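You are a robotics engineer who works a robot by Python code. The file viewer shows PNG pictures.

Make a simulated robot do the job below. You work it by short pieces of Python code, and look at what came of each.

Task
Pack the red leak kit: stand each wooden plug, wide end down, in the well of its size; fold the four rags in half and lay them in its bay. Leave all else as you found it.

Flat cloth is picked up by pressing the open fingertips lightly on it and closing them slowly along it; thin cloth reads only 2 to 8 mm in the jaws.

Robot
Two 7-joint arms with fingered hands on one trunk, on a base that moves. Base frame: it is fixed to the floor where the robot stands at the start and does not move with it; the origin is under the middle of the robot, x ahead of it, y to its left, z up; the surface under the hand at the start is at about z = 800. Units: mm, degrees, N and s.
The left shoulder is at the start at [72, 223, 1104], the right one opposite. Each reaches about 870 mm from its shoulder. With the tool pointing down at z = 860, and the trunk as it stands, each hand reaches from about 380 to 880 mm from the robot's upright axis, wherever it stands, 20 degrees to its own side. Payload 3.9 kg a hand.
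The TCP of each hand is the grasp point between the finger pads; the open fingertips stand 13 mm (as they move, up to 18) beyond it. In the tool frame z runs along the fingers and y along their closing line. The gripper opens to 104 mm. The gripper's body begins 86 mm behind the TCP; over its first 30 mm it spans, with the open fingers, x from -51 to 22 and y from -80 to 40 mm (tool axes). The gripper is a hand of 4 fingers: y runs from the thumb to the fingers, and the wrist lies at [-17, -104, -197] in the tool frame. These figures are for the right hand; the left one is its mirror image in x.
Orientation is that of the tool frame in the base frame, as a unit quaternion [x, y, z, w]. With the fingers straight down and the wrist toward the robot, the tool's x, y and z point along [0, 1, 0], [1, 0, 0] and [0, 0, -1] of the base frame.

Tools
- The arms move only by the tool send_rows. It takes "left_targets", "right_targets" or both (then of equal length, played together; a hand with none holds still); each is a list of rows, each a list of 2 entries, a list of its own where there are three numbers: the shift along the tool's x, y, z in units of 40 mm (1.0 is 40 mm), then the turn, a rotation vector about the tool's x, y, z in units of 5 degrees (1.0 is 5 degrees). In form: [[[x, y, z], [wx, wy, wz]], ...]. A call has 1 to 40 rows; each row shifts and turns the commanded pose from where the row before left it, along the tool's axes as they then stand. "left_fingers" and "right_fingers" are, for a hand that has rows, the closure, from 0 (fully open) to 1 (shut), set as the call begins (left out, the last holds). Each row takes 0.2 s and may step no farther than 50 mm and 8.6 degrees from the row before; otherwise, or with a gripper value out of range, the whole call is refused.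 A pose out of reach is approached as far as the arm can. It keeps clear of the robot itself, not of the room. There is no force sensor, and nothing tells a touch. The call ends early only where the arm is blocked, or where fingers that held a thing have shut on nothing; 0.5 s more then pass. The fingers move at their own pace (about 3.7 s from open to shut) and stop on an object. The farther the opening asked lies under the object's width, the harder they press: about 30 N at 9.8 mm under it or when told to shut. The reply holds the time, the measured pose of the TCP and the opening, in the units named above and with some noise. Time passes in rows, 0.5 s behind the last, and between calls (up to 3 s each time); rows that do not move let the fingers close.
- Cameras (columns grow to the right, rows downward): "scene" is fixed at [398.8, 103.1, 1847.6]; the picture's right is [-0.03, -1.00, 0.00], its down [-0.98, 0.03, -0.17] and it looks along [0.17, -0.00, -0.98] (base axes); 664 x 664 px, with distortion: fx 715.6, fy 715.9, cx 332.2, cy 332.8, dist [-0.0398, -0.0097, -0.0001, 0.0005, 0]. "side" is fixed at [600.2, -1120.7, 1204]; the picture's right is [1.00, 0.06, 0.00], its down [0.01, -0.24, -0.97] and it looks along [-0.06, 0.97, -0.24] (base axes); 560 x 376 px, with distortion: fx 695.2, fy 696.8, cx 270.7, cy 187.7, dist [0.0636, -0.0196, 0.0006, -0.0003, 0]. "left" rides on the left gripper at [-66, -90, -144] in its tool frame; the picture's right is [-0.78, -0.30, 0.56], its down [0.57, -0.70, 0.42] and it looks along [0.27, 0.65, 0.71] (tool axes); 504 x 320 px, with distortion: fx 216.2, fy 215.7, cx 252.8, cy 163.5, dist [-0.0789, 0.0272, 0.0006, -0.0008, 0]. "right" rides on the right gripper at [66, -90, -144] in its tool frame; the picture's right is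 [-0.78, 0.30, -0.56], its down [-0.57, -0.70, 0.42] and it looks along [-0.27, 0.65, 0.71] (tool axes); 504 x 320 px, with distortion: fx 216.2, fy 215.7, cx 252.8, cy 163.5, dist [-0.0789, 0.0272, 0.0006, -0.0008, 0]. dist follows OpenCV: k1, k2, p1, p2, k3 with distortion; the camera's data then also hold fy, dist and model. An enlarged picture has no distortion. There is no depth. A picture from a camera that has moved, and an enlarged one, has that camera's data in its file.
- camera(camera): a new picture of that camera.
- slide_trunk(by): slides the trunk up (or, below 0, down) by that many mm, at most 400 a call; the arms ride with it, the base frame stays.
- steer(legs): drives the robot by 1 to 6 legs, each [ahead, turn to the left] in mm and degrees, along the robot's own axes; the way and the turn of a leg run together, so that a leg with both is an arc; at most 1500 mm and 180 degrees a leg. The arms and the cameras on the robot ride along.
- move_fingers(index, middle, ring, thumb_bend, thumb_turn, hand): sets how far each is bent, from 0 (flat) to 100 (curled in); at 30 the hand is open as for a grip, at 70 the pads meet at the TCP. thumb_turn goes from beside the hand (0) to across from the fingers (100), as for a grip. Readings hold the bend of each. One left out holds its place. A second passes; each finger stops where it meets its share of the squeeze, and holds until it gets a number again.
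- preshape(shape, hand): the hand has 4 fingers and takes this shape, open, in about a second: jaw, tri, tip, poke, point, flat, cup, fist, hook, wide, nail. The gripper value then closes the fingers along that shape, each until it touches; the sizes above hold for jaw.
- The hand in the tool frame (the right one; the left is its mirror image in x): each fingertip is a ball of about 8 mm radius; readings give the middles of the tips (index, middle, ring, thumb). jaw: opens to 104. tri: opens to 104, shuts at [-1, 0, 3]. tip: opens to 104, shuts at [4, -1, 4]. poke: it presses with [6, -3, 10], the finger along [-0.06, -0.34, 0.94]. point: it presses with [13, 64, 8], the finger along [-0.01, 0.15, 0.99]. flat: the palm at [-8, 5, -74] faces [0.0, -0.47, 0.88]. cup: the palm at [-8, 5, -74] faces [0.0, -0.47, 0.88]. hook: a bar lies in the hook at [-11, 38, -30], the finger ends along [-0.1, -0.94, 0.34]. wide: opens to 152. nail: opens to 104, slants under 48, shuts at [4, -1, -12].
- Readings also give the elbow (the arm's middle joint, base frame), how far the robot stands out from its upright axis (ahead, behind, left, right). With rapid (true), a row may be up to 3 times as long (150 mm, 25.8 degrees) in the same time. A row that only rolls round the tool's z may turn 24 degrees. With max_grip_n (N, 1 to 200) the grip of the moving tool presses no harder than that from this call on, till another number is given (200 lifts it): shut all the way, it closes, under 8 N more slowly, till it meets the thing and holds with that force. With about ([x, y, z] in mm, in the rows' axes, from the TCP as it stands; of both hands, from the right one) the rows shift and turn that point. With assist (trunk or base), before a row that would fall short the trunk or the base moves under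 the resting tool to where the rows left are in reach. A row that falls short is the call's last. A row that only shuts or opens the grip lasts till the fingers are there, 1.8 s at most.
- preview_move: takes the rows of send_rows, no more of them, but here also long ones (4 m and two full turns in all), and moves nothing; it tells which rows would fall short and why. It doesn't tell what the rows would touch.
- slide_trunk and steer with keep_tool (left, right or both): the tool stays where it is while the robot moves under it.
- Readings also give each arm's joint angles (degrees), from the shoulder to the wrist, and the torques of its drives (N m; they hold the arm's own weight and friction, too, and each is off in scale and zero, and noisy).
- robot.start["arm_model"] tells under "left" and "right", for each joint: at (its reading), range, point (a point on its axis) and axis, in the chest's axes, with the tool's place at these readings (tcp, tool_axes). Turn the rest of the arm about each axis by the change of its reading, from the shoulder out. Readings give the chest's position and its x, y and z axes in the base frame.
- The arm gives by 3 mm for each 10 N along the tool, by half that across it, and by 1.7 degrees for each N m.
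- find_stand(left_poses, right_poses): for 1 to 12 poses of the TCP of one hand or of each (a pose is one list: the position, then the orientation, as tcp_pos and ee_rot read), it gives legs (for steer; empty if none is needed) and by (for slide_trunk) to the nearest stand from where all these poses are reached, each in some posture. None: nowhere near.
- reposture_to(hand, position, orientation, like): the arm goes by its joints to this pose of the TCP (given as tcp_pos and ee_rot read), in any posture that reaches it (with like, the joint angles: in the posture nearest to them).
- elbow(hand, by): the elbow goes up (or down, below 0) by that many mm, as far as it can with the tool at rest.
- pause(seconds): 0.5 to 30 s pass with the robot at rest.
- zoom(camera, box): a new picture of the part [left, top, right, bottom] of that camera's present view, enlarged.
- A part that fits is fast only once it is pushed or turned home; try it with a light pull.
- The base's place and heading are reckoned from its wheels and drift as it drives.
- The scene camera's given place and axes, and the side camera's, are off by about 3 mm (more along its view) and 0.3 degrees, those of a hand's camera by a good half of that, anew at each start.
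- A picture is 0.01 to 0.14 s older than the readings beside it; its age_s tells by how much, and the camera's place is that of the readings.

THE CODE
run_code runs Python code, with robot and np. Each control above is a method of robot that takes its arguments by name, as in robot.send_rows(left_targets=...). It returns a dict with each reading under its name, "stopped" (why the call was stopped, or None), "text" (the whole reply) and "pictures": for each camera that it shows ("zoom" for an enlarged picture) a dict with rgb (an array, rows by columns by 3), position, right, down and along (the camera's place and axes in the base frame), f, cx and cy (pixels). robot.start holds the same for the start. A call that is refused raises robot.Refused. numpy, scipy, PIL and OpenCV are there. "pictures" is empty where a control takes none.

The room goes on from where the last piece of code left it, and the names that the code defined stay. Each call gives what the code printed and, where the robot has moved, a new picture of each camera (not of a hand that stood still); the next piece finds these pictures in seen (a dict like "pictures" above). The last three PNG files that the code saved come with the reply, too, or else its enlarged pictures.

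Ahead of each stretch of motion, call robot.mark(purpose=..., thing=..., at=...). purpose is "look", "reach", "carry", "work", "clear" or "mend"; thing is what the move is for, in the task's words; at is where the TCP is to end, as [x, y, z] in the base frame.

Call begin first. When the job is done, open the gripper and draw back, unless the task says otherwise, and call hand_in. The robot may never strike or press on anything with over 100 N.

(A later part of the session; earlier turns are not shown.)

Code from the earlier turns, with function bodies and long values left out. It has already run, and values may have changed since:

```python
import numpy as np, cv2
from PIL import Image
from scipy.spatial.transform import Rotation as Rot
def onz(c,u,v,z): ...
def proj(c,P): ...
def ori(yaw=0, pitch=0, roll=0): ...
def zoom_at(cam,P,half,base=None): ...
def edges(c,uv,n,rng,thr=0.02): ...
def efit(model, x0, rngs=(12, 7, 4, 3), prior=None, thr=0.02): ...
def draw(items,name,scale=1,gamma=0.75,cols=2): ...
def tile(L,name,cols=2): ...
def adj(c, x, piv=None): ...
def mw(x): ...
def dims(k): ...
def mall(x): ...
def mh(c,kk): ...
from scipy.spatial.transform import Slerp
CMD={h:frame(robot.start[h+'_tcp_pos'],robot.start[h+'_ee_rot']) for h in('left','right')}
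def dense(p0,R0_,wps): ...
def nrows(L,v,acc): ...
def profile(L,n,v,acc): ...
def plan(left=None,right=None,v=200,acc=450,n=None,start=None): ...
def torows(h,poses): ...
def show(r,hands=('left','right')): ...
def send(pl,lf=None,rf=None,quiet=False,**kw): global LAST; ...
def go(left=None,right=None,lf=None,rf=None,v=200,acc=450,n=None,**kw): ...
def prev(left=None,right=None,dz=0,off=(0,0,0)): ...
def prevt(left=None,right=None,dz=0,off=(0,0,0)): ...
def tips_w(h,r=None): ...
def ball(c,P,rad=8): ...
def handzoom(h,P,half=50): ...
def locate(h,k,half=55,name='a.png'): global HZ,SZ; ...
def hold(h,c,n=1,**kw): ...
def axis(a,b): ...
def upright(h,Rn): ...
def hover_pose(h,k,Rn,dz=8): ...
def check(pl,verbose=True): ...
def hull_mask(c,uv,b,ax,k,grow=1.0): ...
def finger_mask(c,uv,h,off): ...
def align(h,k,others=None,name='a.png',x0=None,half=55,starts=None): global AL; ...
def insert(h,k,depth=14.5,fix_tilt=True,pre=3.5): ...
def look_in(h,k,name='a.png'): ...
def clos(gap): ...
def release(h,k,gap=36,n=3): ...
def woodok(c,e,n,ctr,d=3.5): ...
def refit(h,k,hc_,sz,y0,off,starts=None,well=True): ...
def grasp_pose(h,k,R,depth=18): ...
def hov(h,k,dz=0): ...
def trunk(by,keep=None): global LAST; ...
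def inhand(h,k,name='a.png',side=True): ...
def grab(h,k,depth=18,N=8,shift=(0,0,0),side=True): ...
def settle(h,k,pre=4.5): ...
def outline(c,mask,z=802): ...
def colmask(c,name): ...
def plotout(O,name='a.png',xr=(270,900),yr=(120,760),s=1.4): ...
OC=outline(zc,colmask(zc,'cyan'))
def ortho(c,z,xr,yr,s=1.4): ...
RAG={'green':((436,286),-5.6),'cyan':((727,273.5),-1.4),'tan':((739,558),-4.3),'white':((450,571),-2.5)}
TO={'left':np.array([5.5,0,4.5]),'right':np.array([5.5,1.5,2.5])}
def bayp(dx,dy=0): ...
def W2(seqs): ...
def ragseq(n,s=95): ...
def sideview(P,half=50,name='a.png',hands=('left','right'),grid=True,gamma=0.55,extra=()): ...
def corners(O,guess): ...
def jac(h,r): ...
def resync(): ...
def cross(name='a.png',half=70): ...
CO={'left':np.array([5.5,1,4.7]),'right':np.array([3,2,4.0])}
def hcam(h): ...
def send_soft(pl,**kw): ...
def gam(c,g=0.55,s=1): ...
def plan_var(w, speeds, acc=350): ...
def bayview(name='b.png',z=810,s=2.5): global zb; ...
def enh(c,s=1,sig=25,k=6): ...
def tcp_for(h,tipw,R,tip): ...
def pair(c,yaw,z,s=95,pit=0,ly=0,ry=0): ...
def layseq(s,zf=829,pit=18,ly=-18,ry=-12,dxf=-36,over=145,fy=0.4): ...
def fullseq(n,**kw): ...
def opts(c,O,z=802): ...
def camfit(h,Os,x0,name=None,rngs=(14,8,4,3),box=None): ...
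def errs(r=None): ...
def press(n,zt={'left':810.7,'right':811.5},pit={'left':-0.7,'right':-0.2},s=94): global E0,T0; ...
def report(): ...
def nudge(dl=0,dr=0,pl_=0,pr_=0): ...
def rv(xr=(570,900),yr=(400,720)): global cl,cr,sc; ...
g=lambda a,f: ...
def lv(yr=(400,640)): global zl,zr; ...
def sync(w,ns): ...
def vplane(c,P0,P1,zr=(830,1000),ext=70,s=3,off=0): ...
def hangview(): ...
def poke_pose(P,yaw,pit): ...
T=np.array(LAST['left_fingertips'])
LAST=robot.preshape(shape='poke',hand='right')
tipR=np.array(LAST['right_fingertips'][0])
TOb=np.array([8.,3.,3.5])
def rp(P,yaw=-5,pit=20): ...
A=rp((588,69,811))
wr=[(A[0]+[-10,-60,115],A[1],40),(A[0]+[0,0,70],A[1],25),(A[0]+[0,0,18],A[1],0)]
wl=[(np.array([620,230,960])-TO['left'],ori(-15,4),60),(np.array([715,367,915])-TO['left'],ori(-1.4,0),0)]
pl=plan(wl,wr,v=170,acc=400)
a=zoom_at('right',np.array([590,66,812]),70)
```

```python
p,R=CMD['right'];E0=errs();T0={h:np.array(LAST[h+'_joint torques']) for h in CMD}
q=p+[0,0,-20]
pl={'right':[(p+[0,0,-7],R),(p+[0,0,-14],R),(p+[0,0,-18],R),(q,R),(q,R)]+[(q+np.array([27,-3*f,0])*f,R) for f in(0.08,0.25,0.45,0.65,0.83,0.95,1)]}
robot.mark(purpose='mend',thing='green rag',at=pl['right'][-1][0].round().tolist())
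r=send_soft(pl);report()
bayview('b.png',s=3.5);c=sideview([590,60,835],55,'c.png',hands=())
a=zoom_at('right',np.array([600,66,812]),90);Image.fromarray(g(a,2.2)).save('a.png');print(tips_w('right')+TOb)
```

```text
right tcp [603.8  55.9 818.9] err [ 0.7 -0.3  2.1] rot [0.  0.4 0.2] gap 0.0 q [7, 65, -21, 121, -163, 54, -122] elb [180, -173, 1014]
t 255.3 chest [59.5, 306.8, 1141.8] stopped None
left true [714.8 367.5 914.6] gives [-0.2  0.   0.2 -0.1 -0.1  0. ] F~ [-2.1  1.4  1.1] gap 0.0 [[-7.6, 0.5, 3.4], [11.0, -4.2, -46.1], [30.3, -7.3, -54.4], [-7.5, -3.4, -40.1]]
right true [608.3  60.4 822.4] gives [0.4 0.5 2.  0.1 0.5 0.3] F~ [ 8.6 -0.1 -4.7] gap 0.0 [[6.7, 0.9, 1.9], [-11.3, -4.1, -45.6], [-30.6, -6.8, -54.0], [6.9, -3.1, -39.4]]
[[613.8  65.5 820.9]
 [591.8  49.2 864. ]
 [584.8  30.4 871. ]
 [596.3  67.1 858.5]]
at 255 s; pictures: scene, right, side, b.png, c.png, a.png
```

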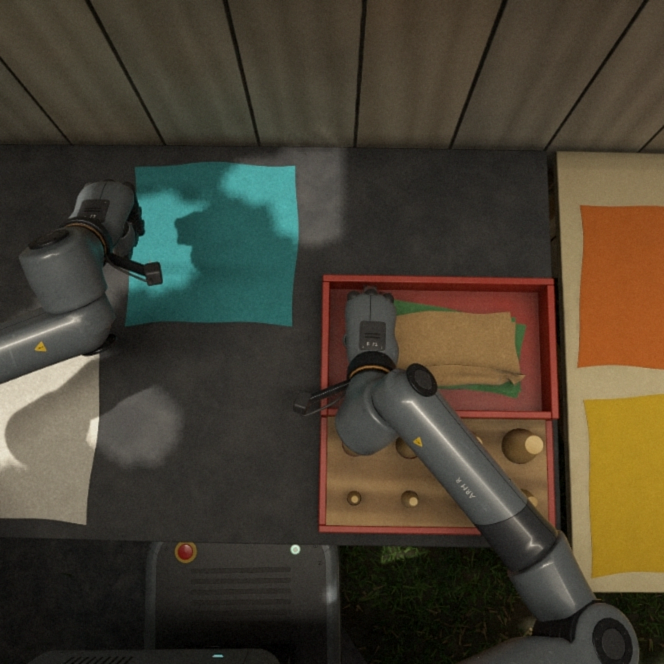

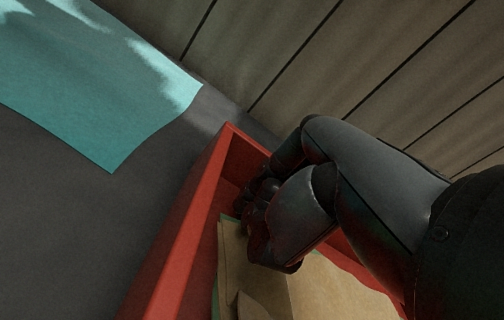

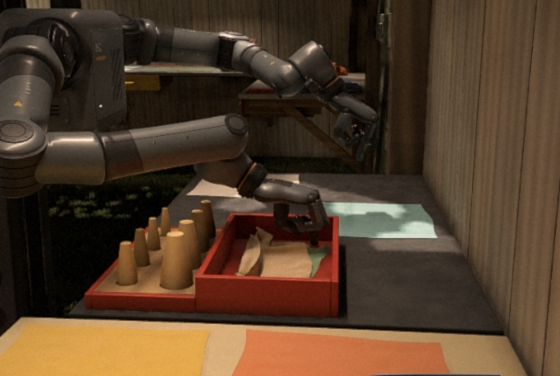

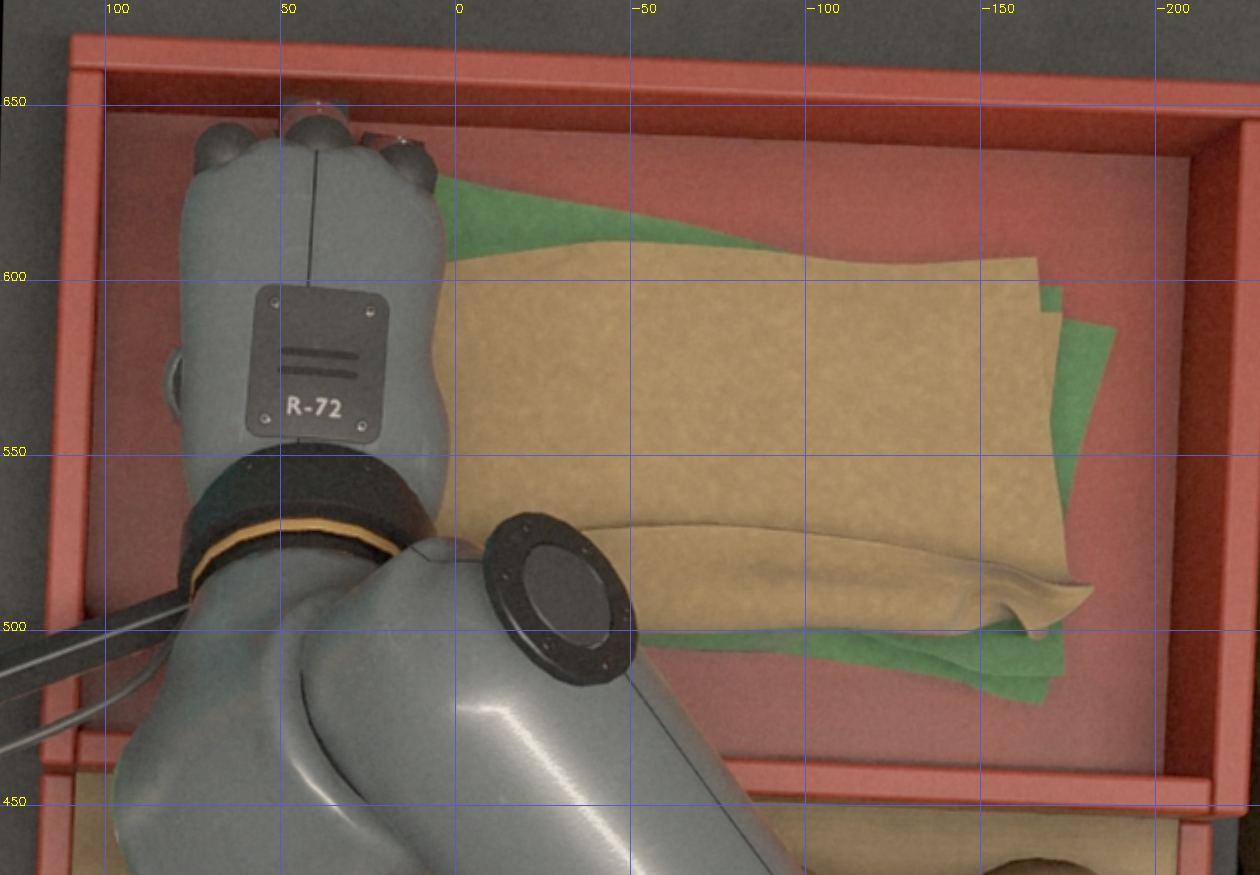

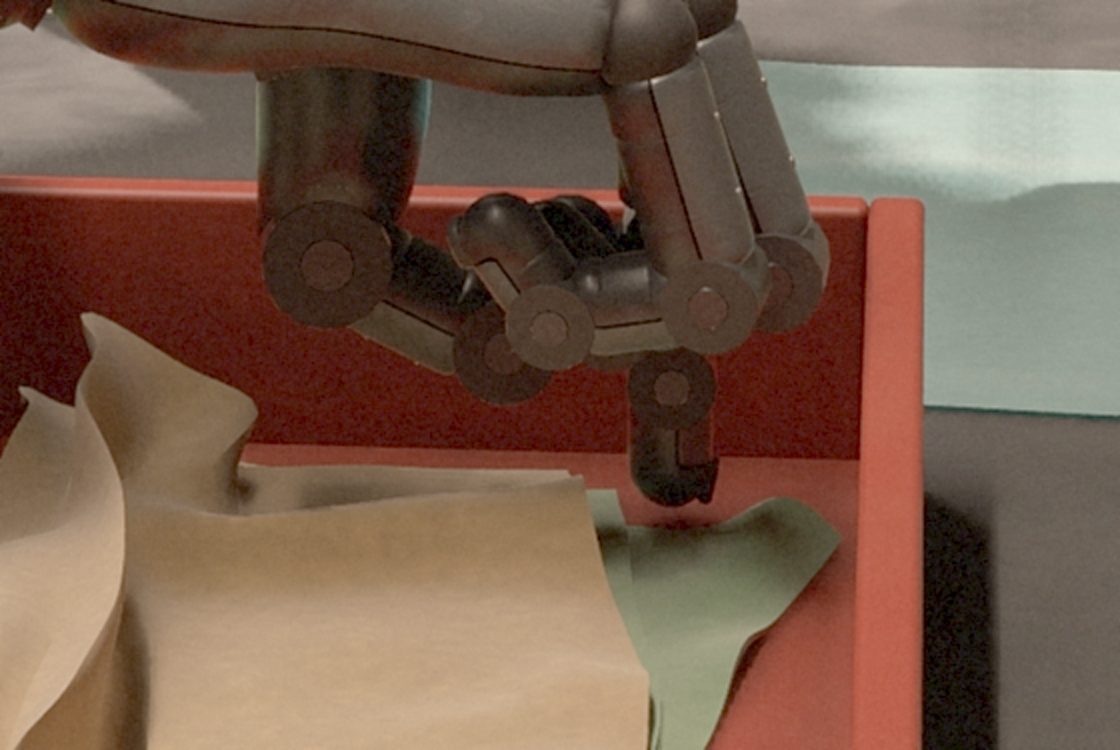

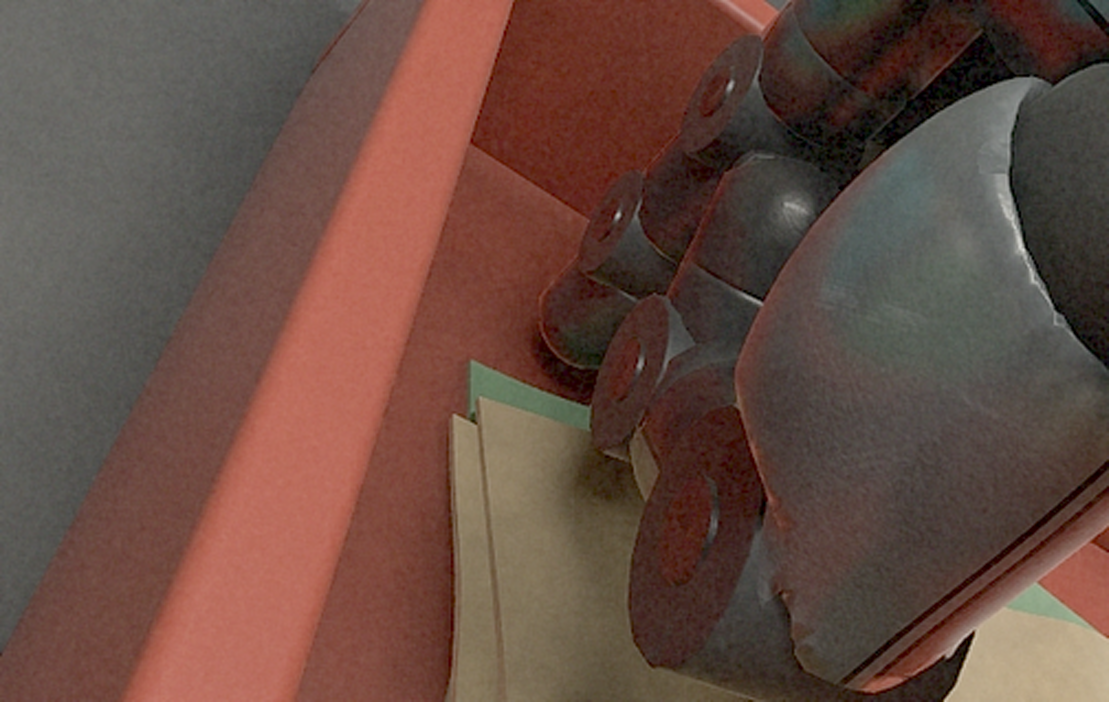

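```python
c=sideview([450,40,930],70,'c.png',hands=(),extra=[np.array([[x,50,z] for x in(400,450,500) for z in(898,920,950)])])
print(LAST['right_elbow'],LAST['right_joint torques'],T0['right'])
b=zoom_at('left',np.array([450,40,920]),100) if False else None
```

```text
[180.1, -173.1, 1014.0] [9.62, 8.15, 5.87, 4.03, -0.13, -0.78, 0.21] [10.8  8.2  6.   1.6 -0.4 -0.5  0.2]
at 255 s; pictures: c.png
```

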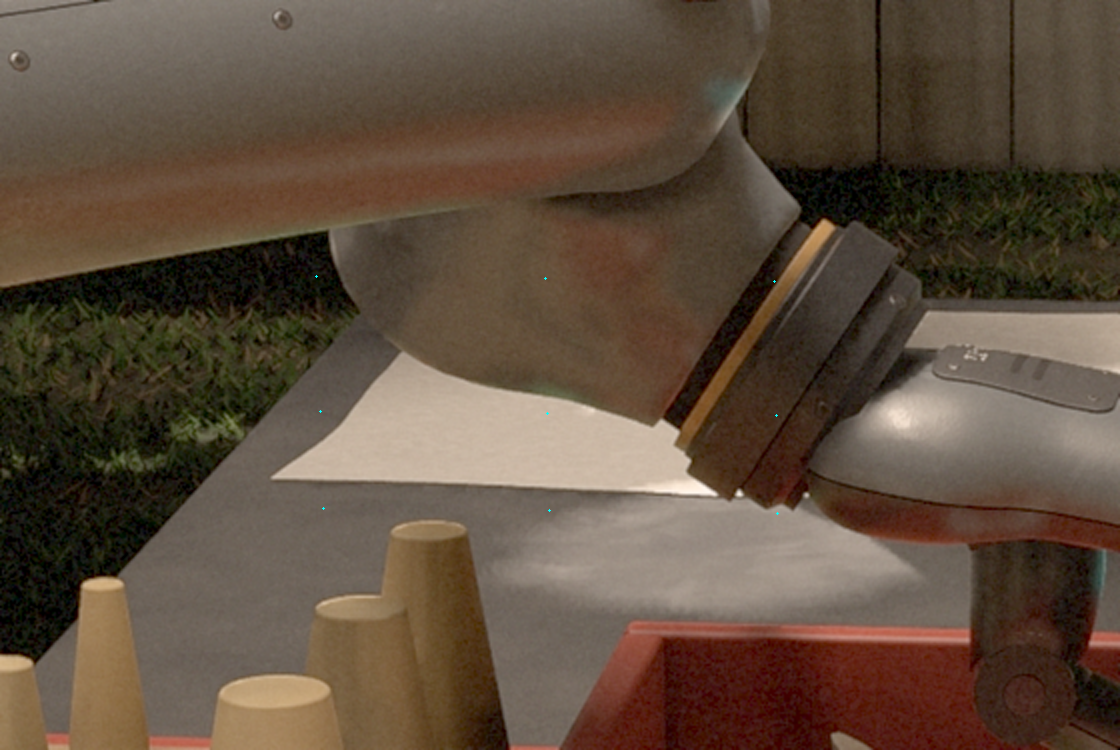

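```python
p,R=CMD['right'];q=p+[-29,4,-5]
pl={'right':[(p+[-3,0,5],R),(p+[-15,2,8],R),(p+[-27,4,7],R),(q+[0,0,7],R),(q+[0,0,2],R),(q,R)]}
robot.mark(purpose='mend',thing='green rag',at=q.round().tolist())
r=send_soft(pl);print(errs()['right'],LAST['right_fingertips'][0])
c=sideview([590,60,835],55,'c.png',hands=())
a=zoom_at('right',np.array([590,66,812]),70);Image.fromarray(g(a,2.2)).save('a.png');print(tips_w('right')+TOb)
```

```text
t: 256.6
left_tcp_pos: [707.8, 364.9, 910.5]
left_ee_rot: [0.716, 0.698, -0.002, 0.001]
left_finger_gap: 0.0
left_shape: poke
left_bend: [71.0, 93.0, 95.0, 100.0, 100.0]
left_fingertips: [[-7.6, 0.5, 3.4], [11.0, -4.2, -46.1], [30.3, -7.3, -54.4], [-7.5, -3.4, -40.1]]
left_joint angles: [71.0, 49.7, -74.4, 102.7, 46.3, -69.5, 75.2]
left_joint torques: [12.15, 5.96, 9.22, 0.94, -0.94, 0.09, 0.03]
left_elbow: [400.0, 670.9, 1121.0]
right_tcp_pos: [575.1, 58.5, 821.6]
right_ee_rot: [0.725, 0.667, 0.116, 0.125]
right_finger_gap: 0.0
right_shape: poke
right_bend: [71.0, 93.0, 95.0, 100.0, 100.0]
right_fingertips: [[6.7, 0.9, 1.9], [-11.3, -4.1, -45.6], [-30.6, -6.8, -54.0], [6.9, -3.1, -39.4]]
right_joint angles: [0.5, 65.2, -16.7, 126.8, -164.4, 55.2, -121.8]
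right_joint torques: [8.82, 7.67, 5.4, 3.98, -0.2, -0.87, 0.2]
right_elbow: [155.9, -176.1, 1014.1]
right hand out of reach, approached as far as the arm can: row 5 (row 5: joint 5 at its end (1 is at the shoulder); short by 5.0 mm and 0.0 degrees)
right joints allow a turn about the tool's z of: [0.0, -40.0]
trunk travel left (down, up): [-595.0, 345.0]
robot x, y, heading: [58.2, 310.3, -0.4]
stands out: [690.0, 240.0, 430.0, 560.0]
chest position: [59.5, 306.8, 1142.3]
chest axes: [[1.0, -0.0086, -0.0001], [0.0086, 1.0, 0.0001], [0.0001, -0.0001, 1.0]]
right tcp [575.1  58.5 821.6] err [ 1.  -1.7  9.8] rot [0.1 0.4 0.2] gap 0.0 q [0, 65, -17, 127, -164, 55, -122] elb [156, -176, 1014]
t 256.6 chest [59.5, 306.8, 1142.3] stopped None
[0. 0. 0. 0. 0. 0.] [6.7, 0.9, 1.9]
[[585.1  68.1 823.6]
 [563.   51.8 866.7]
 [556.1  33.  873.6]
 [567.6  69.7 861.2]]
at 257 s; pictures: scene, right, side, c.png, a.png
```

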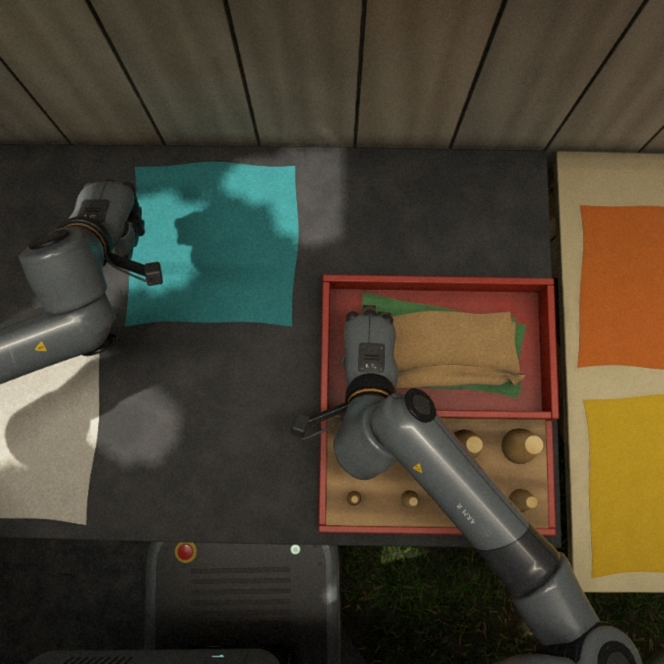

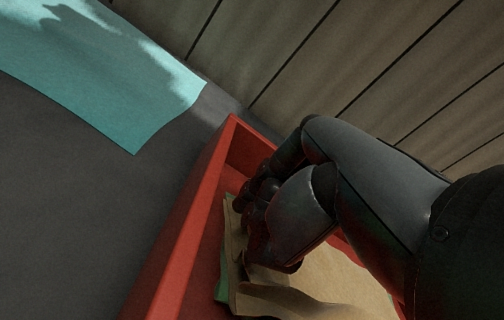

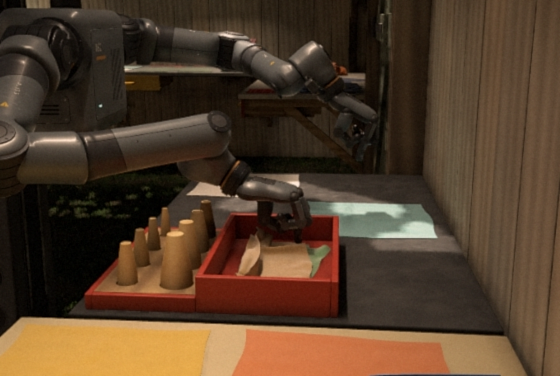

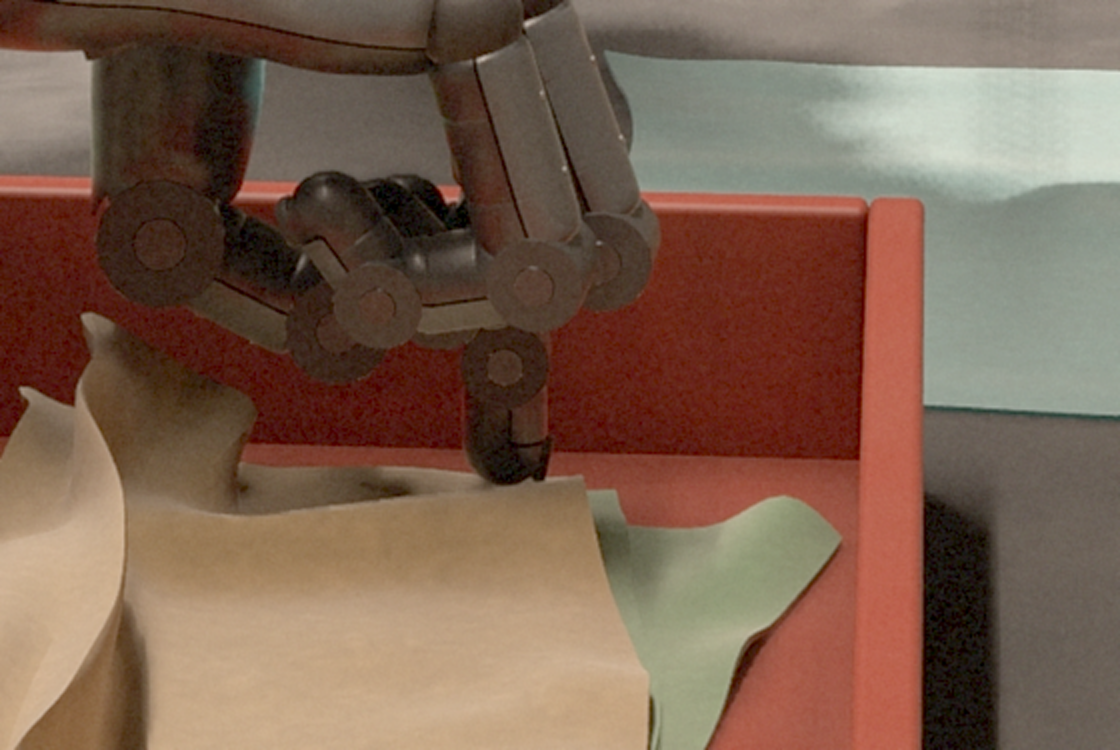

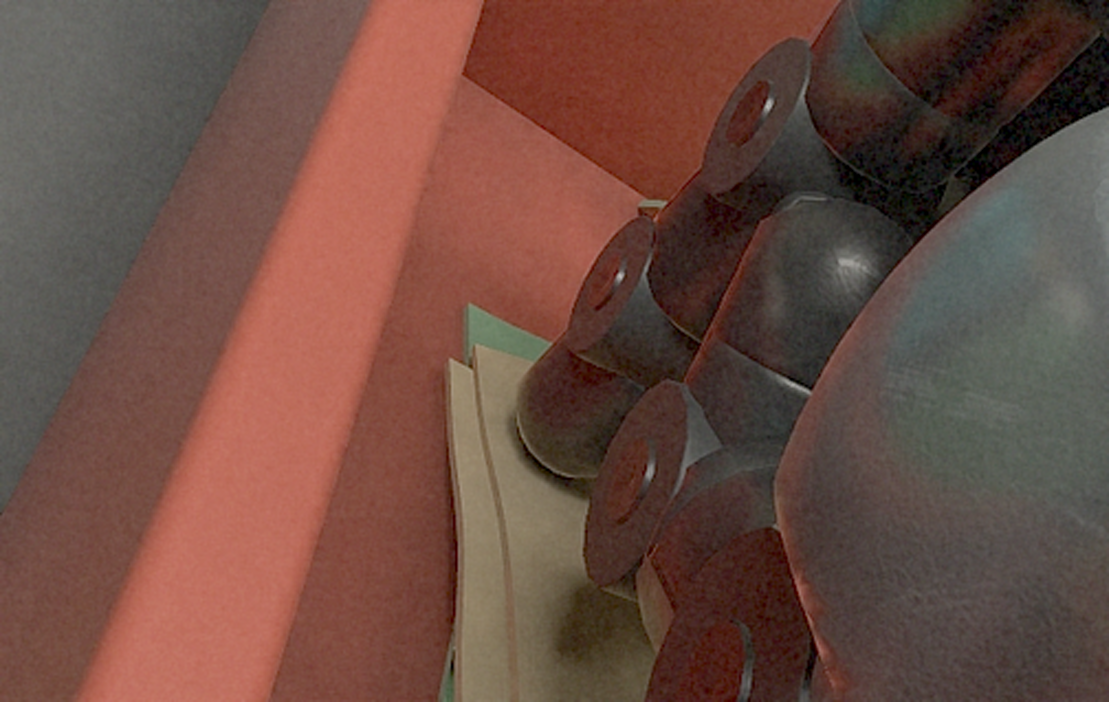

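```python
tipR=np.array(LAST['right_fingertips'][0]);p,R=CMD['right'];tip0=p+R@tipR;print(tip0)
def stroke(yaw,pit,roll,dz=-7.5,dx=27):
    R2=ori(yaw,pit,roll);sl=Slerp([0,1],Rot.from_matrix([R,R2]))
    pts=[(tip0+[0,0.3,1.5],sl(0.35).as_matrix()),(tip0+[0,0.7,2],sl(0.75).as_matrix()),(tip0+[0,1,0],R2),(tip0+[0,1,dz+3],R2),(tip0+[0,1,dz],R2),(tip0+[0,1,dz],R2)]+[(tip0+[0,1,dz]+np.array([dx,-2*f,0])*f,R2) for f in(0.08,0.25,0.45,0.65,0.83,0.95,1)]
    return {'right':[(t-Rr@tipR,Rr) for t,Rr in pts]}
for o in((3,20,0),(8,20,0),(-5,12,0),(0,15,0),(-5,20,8),(-5,20,-8),(-15,20,0),(5,16,0)):
    print(o,check(stroke(*o)))
```

```text
[577.1  65.1 820.1]
(3, 20, 0) True
(8, 20, 0) True
(-5, 12, 0) True
(0, 15, 0) True
(-5, 20, 8) True
right hand would fall short: row 5 (row 5: joint 5 at its end (1 is at the shoulder); short by 4.0 mm and 0.0 degrees; another posture of the arm reaches the last pose; w
(-5, 20, -8) False
right hand would fall short: row 2, 5 (row 2: joint 5 at its end (1 is at the shoulder); short by 1.0 mm and 3.0 degrees; another posture of the arm reaches the last pose
(-15, 20, 0) False
(5, 16, 0) True
at 257 s; pictures: scene, side
```

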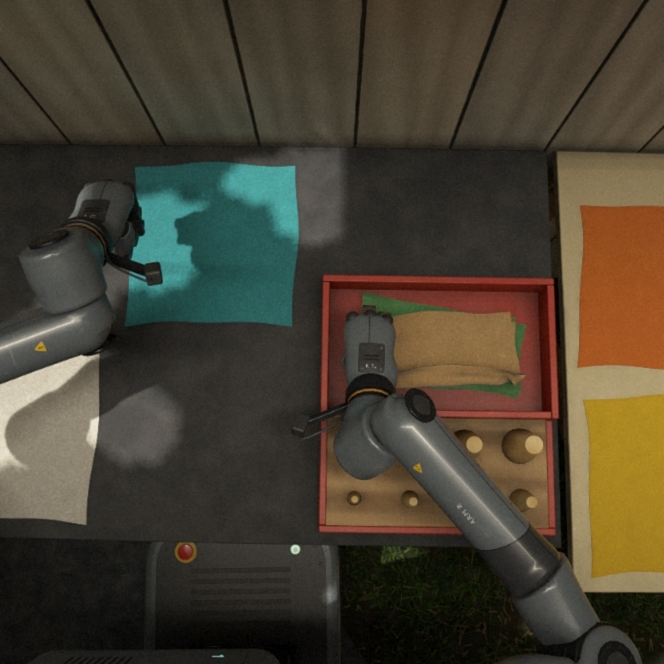

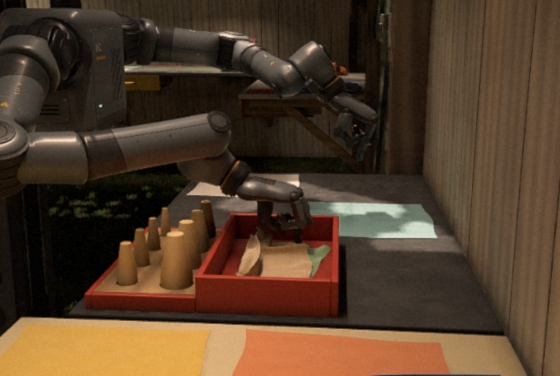

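```python
pl=stroke(4,20,2,dz=-5.2,dx=26);print(check(pl))
robot.mark(purpose='mend',thing='green rag',at=pl['right'][-1][0].round().tolist())
r=send_soft(pl);print(errs()['right'],LAST['right_fingertips'][0])
bayview('b.png',s=3.5);c=sideview([590,60,835],55,'c.png',hands=())
a=zoom_at('right',np.array([600,66,812]),90);Image.fromarray(g(a,2.2)).save('a.png');print(tips_w('right')+TOb)
```

```text
True
right tcp [601.4  58.2 817.5] err [-0.8  1.   1.3] rot [0.2 0.4 0.1] gap 0.0 q [6, 70, -21, 118, -152, 40, -130] elb [173, -185, 1038]
t 259.6 chest [59.1, 307.0, 1142.3] stopped None
[-0.8  1.   1.3  0.2  0.4  0.1] [7.5, 0.3, 3.0]
[[610.   68.9 818.6]
 [591.3  46.8 862.1]
 [587.6  26.9 868.4]
 [591.6  65.1 857.9]]
at 260 s; pictures: scene, right, side, b.png, c.png, a.png
```

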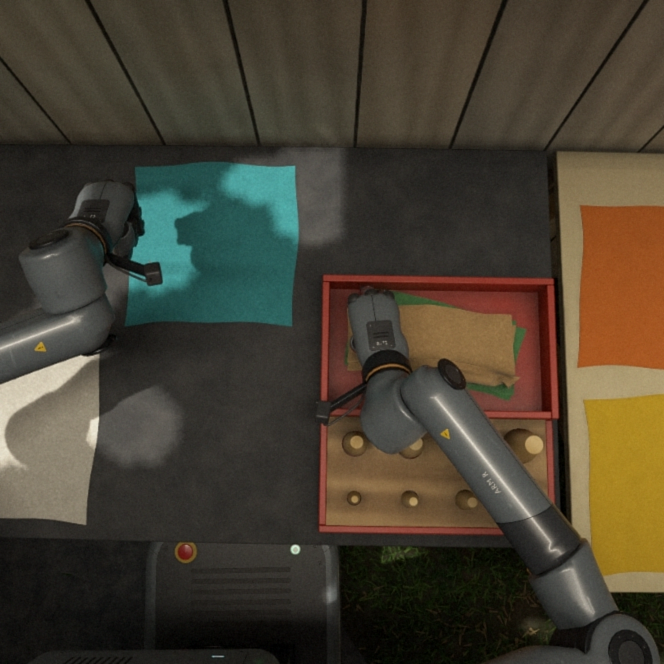

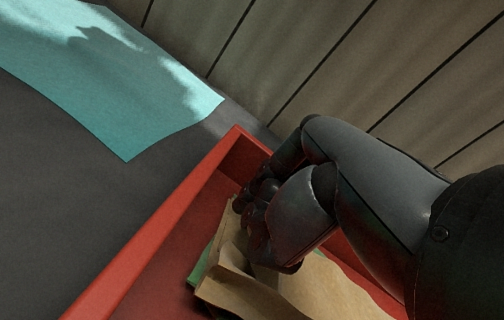

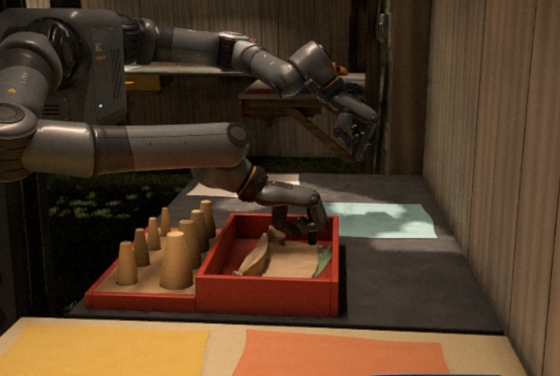

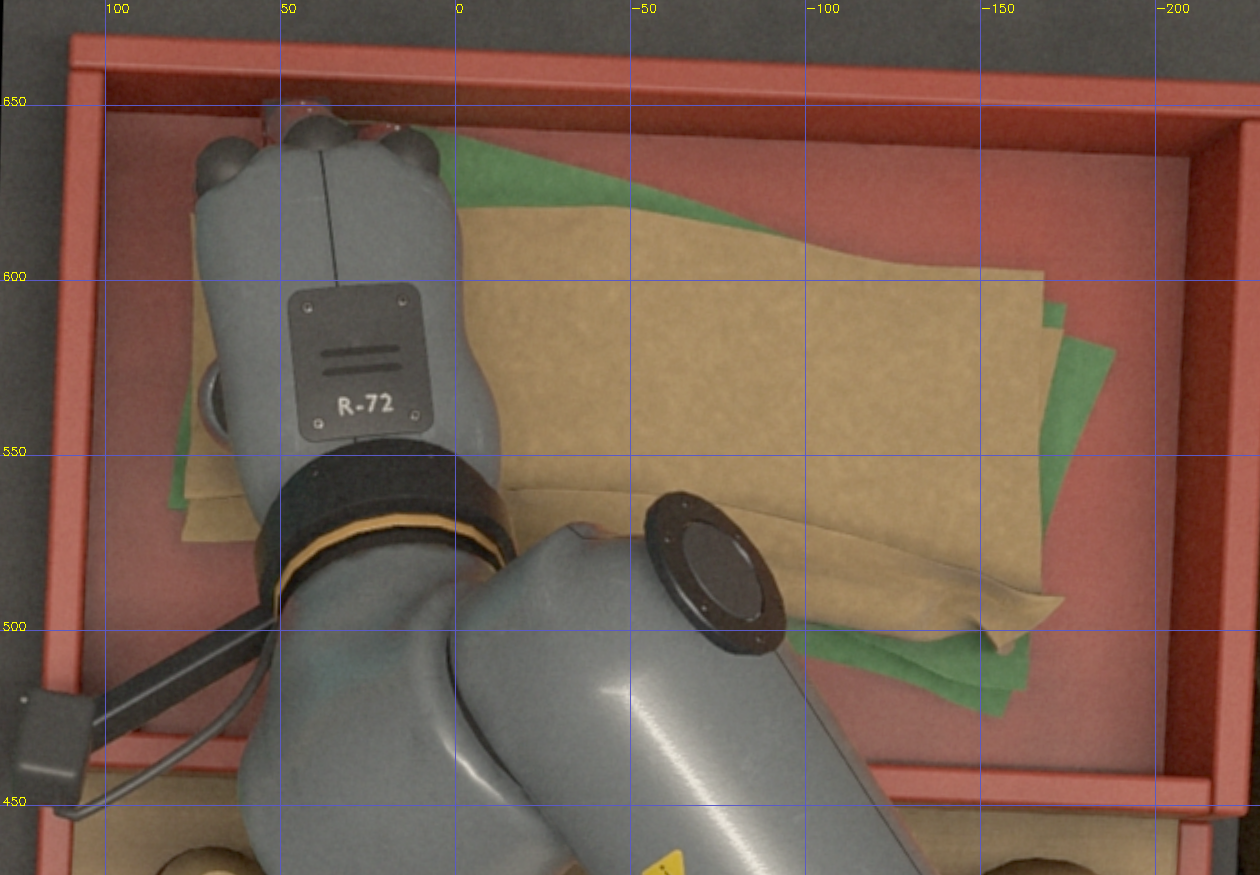

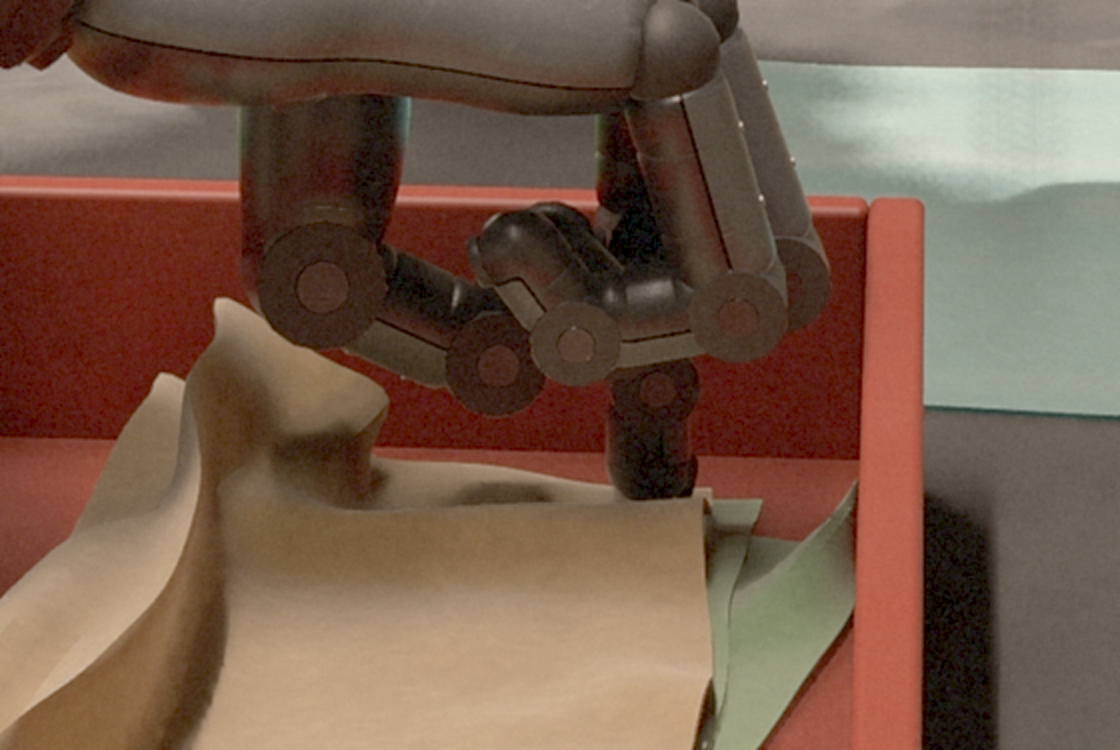

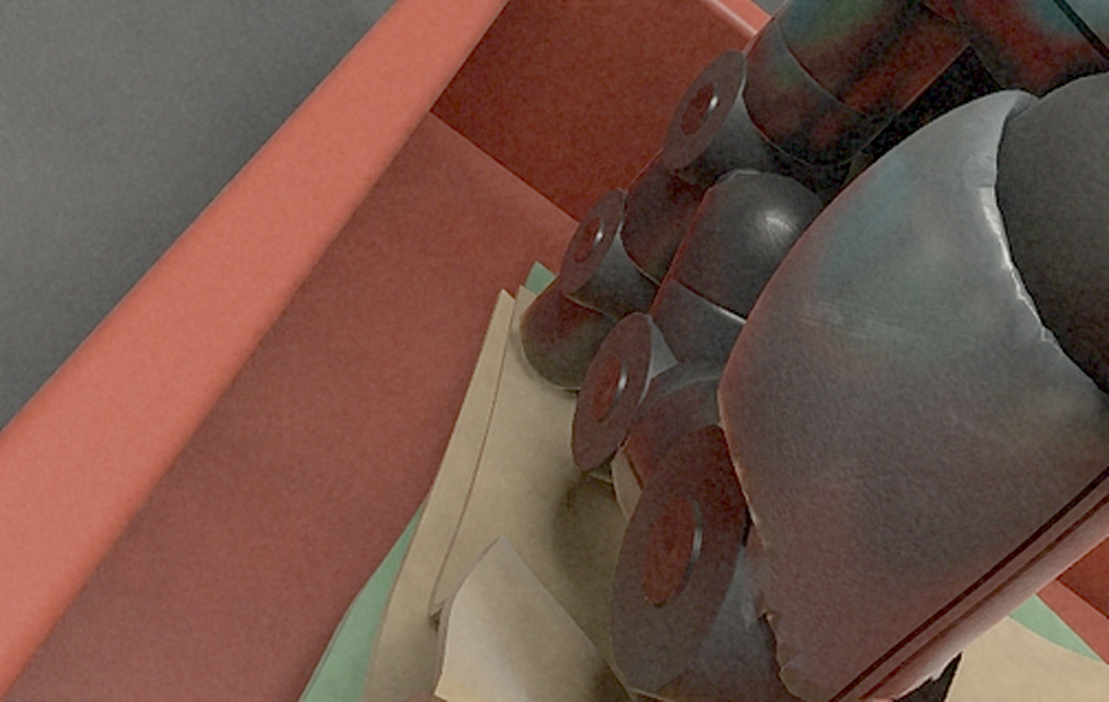

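```python
p,R=CMD['right']
c0,y0=RAG['cyan'];G=pair(c0,y0,915,s=94)
pl1={'right':[(p+np.array([2,-13,0])*f,R) for f in(0.15,0.45,0.75,0.95,1)]+[(p+[2,-13,3],R),(p+[1,-13,10],R)]}
keep=dict(CMD);CMD['right']=pl1['right'][-1]
p2=plan(None,[(p+[-4,-13,75],R,25),(G['right'][0]+[-12,0,0],G['right'][1],0)],v=170,acc=400);CMD.update(keep)
pl={'right':pl1['right']+p2['right']};print(len(pl['right']),check(pl))
robot.mark(purpose='mend',thing='green rag',at=pl1['right'][-1][0].round().tolist())
r=send_soft({'right':pl1['right']},quiet=True)
robot.mark(purpose='reach',thing='cyan rag',at=G['right'][0].round().tolist())
r=send_soft(p2)
bayview('b.png',s=3.5);c=sideview([570,0,835],80,'c.png',hands=())
```

```text
17 True
right tcp [707.9 175.4 910.9] err [-0.3  0.4 -0.6] rot [-0.1  0.2 -0.1] gap 0.0 q [51, 46, -36, 89, -138, 78, -140] elb [363, -76, 1047]
t 264.0 chest [59.6, 306.8, 1142.0] stopped None
at 264 s; pictures: scene, right, side, b.png, c.png
```

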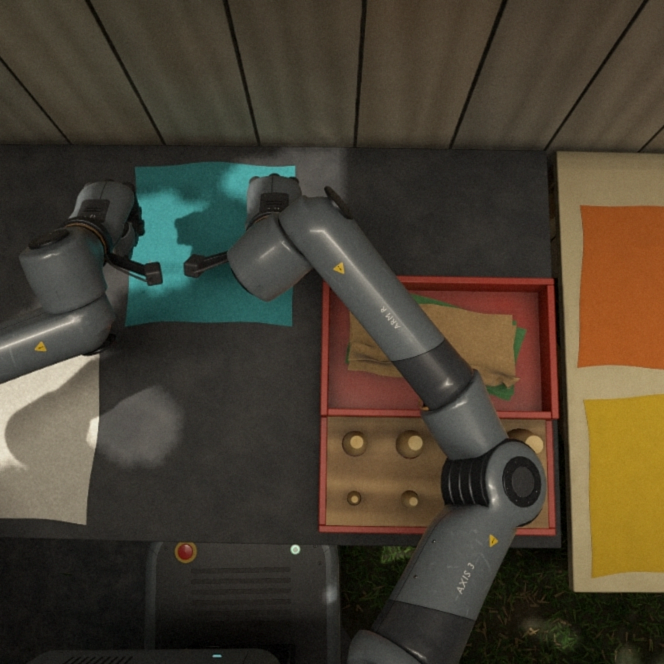

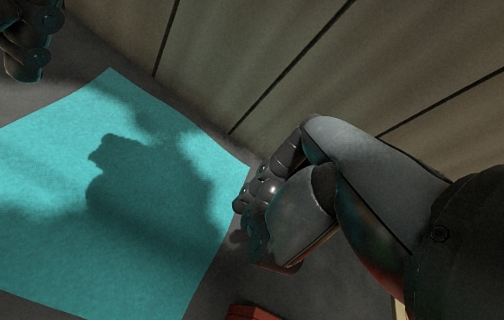

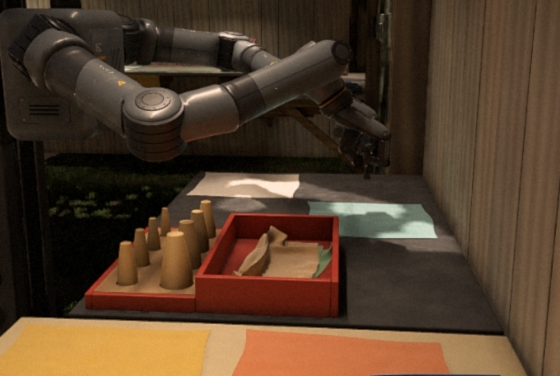

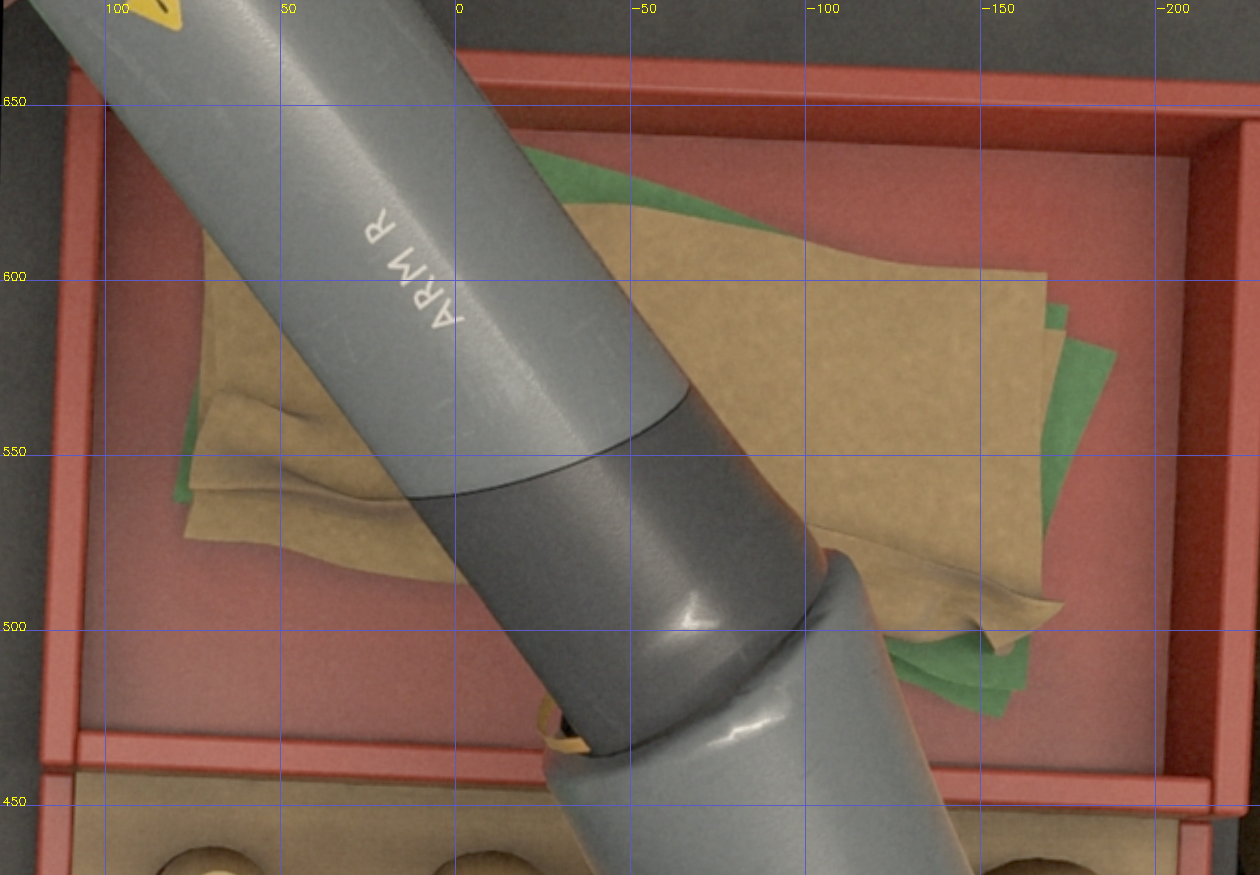

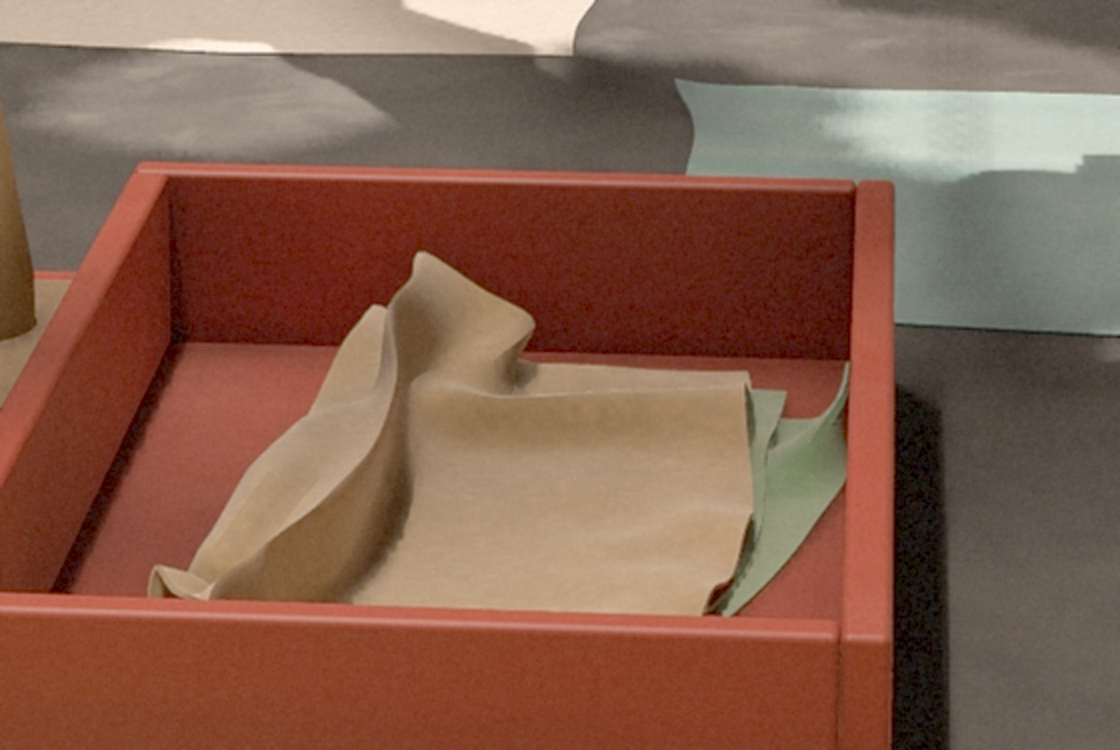

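```python
robot.mark(purpose='reach',thing='cyan rag',at=[720,175,835])
LAST=robot.elbow(hand='right',by=160);print(LAST['right_elbow'],LAST['right_joint angles'],LAST['right_tcp_pos'])
LAST=robot.preshape(shape='tri',hand='left');LAST=robot.preshape(shape='tri',hand='right');print(errs(),LAST['left_finger_gap'],LAST['right_finger_gap'])
xl,ml=camfit('left',[OC],np.r_[CO['left'],0,0,0]);xr,mr=camfit('right',[OC],np.r_[CO['right'],0,0,0])
rv((570,900),(120,440))
print(RAG['cyan']);print(OC[::12])
```

```text
[379.9, -82.1, 1199.3] [86.0, 59.5, -86.1, 87.2, -111.3, 55.2, -123.1] [707.9, 174.8, 910.3]
{'left': array([0.4, 0.2, 0.1, 0. , 0. , 0. ]), 'right': array([-0. ,  0.4, -0.4,  0. ,  0.3,  0.3])} 102.7 93.8
left [6.72, 0.1, 4.85, -0.06, -0.32, -0.01] (0.13, 228, 237)
right [7.59, 5.83, 8.25, 0.1, -0.38, 0.08] (0.11, 226, 228)
((727, 273.5), -1.4)
[[858.5 287.9]
 [857.4 305.6]
 [855.2 323.4]
 [854.1 341.1]
 [853.6 358.9]
 [853.5 376.6]
 [853.5 394.4]
 [838.4 397. ]
 [819.7 395.7]
 [801.1 394.8]
 [782.7 395.4]
 [764.4 396.9]
 [746.2 399. ]
 [728.1 400.5]
 [710.1 402. ]
 [692.2 402.6]
 [674.3 402.7]
 [656.6 403.2]
 [639.  404.2]
 [621.5 405.3]
 [604.1 407.2]
 [603.3 392.5]
 [605.7 375.5]
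 [607.2 358.5]
 [607.2 341.4]
 [606.8 324.3]
 [605.3 307.2]
 [604.4 290.2]
 [603.9 273.1]
 [604.  256. ]
 [604.  238.9]
 [603.5 221.8]
 [601.6 204.8]
 [599.2 187.7]
 [596.4 170.7]
 [599.4 157.8]
 [616.8 157.6]
 [634.3 156.8]
 [651.9 155.5]
 [669.6 153.3]
 [687.4 151.1]
 [705.3 148.3]
 [723.3 146.5]
 [741.4 145.2]
 [759.7 145.9]
 [778.  146.5]
 [796.6 148.1]
 [815.2 148.8]
 [833.9 148.9]
 [848.1 153.6]
 [847.5 171.4]
 [848.  189.2]
 [849.5 206.9]
 [852.1 224.7]
 [855.2 242.4]
 [857.2 260.2]
 [858.2 278. ]]
at 268 s; pictures: scene, right, left, side, b.png
```

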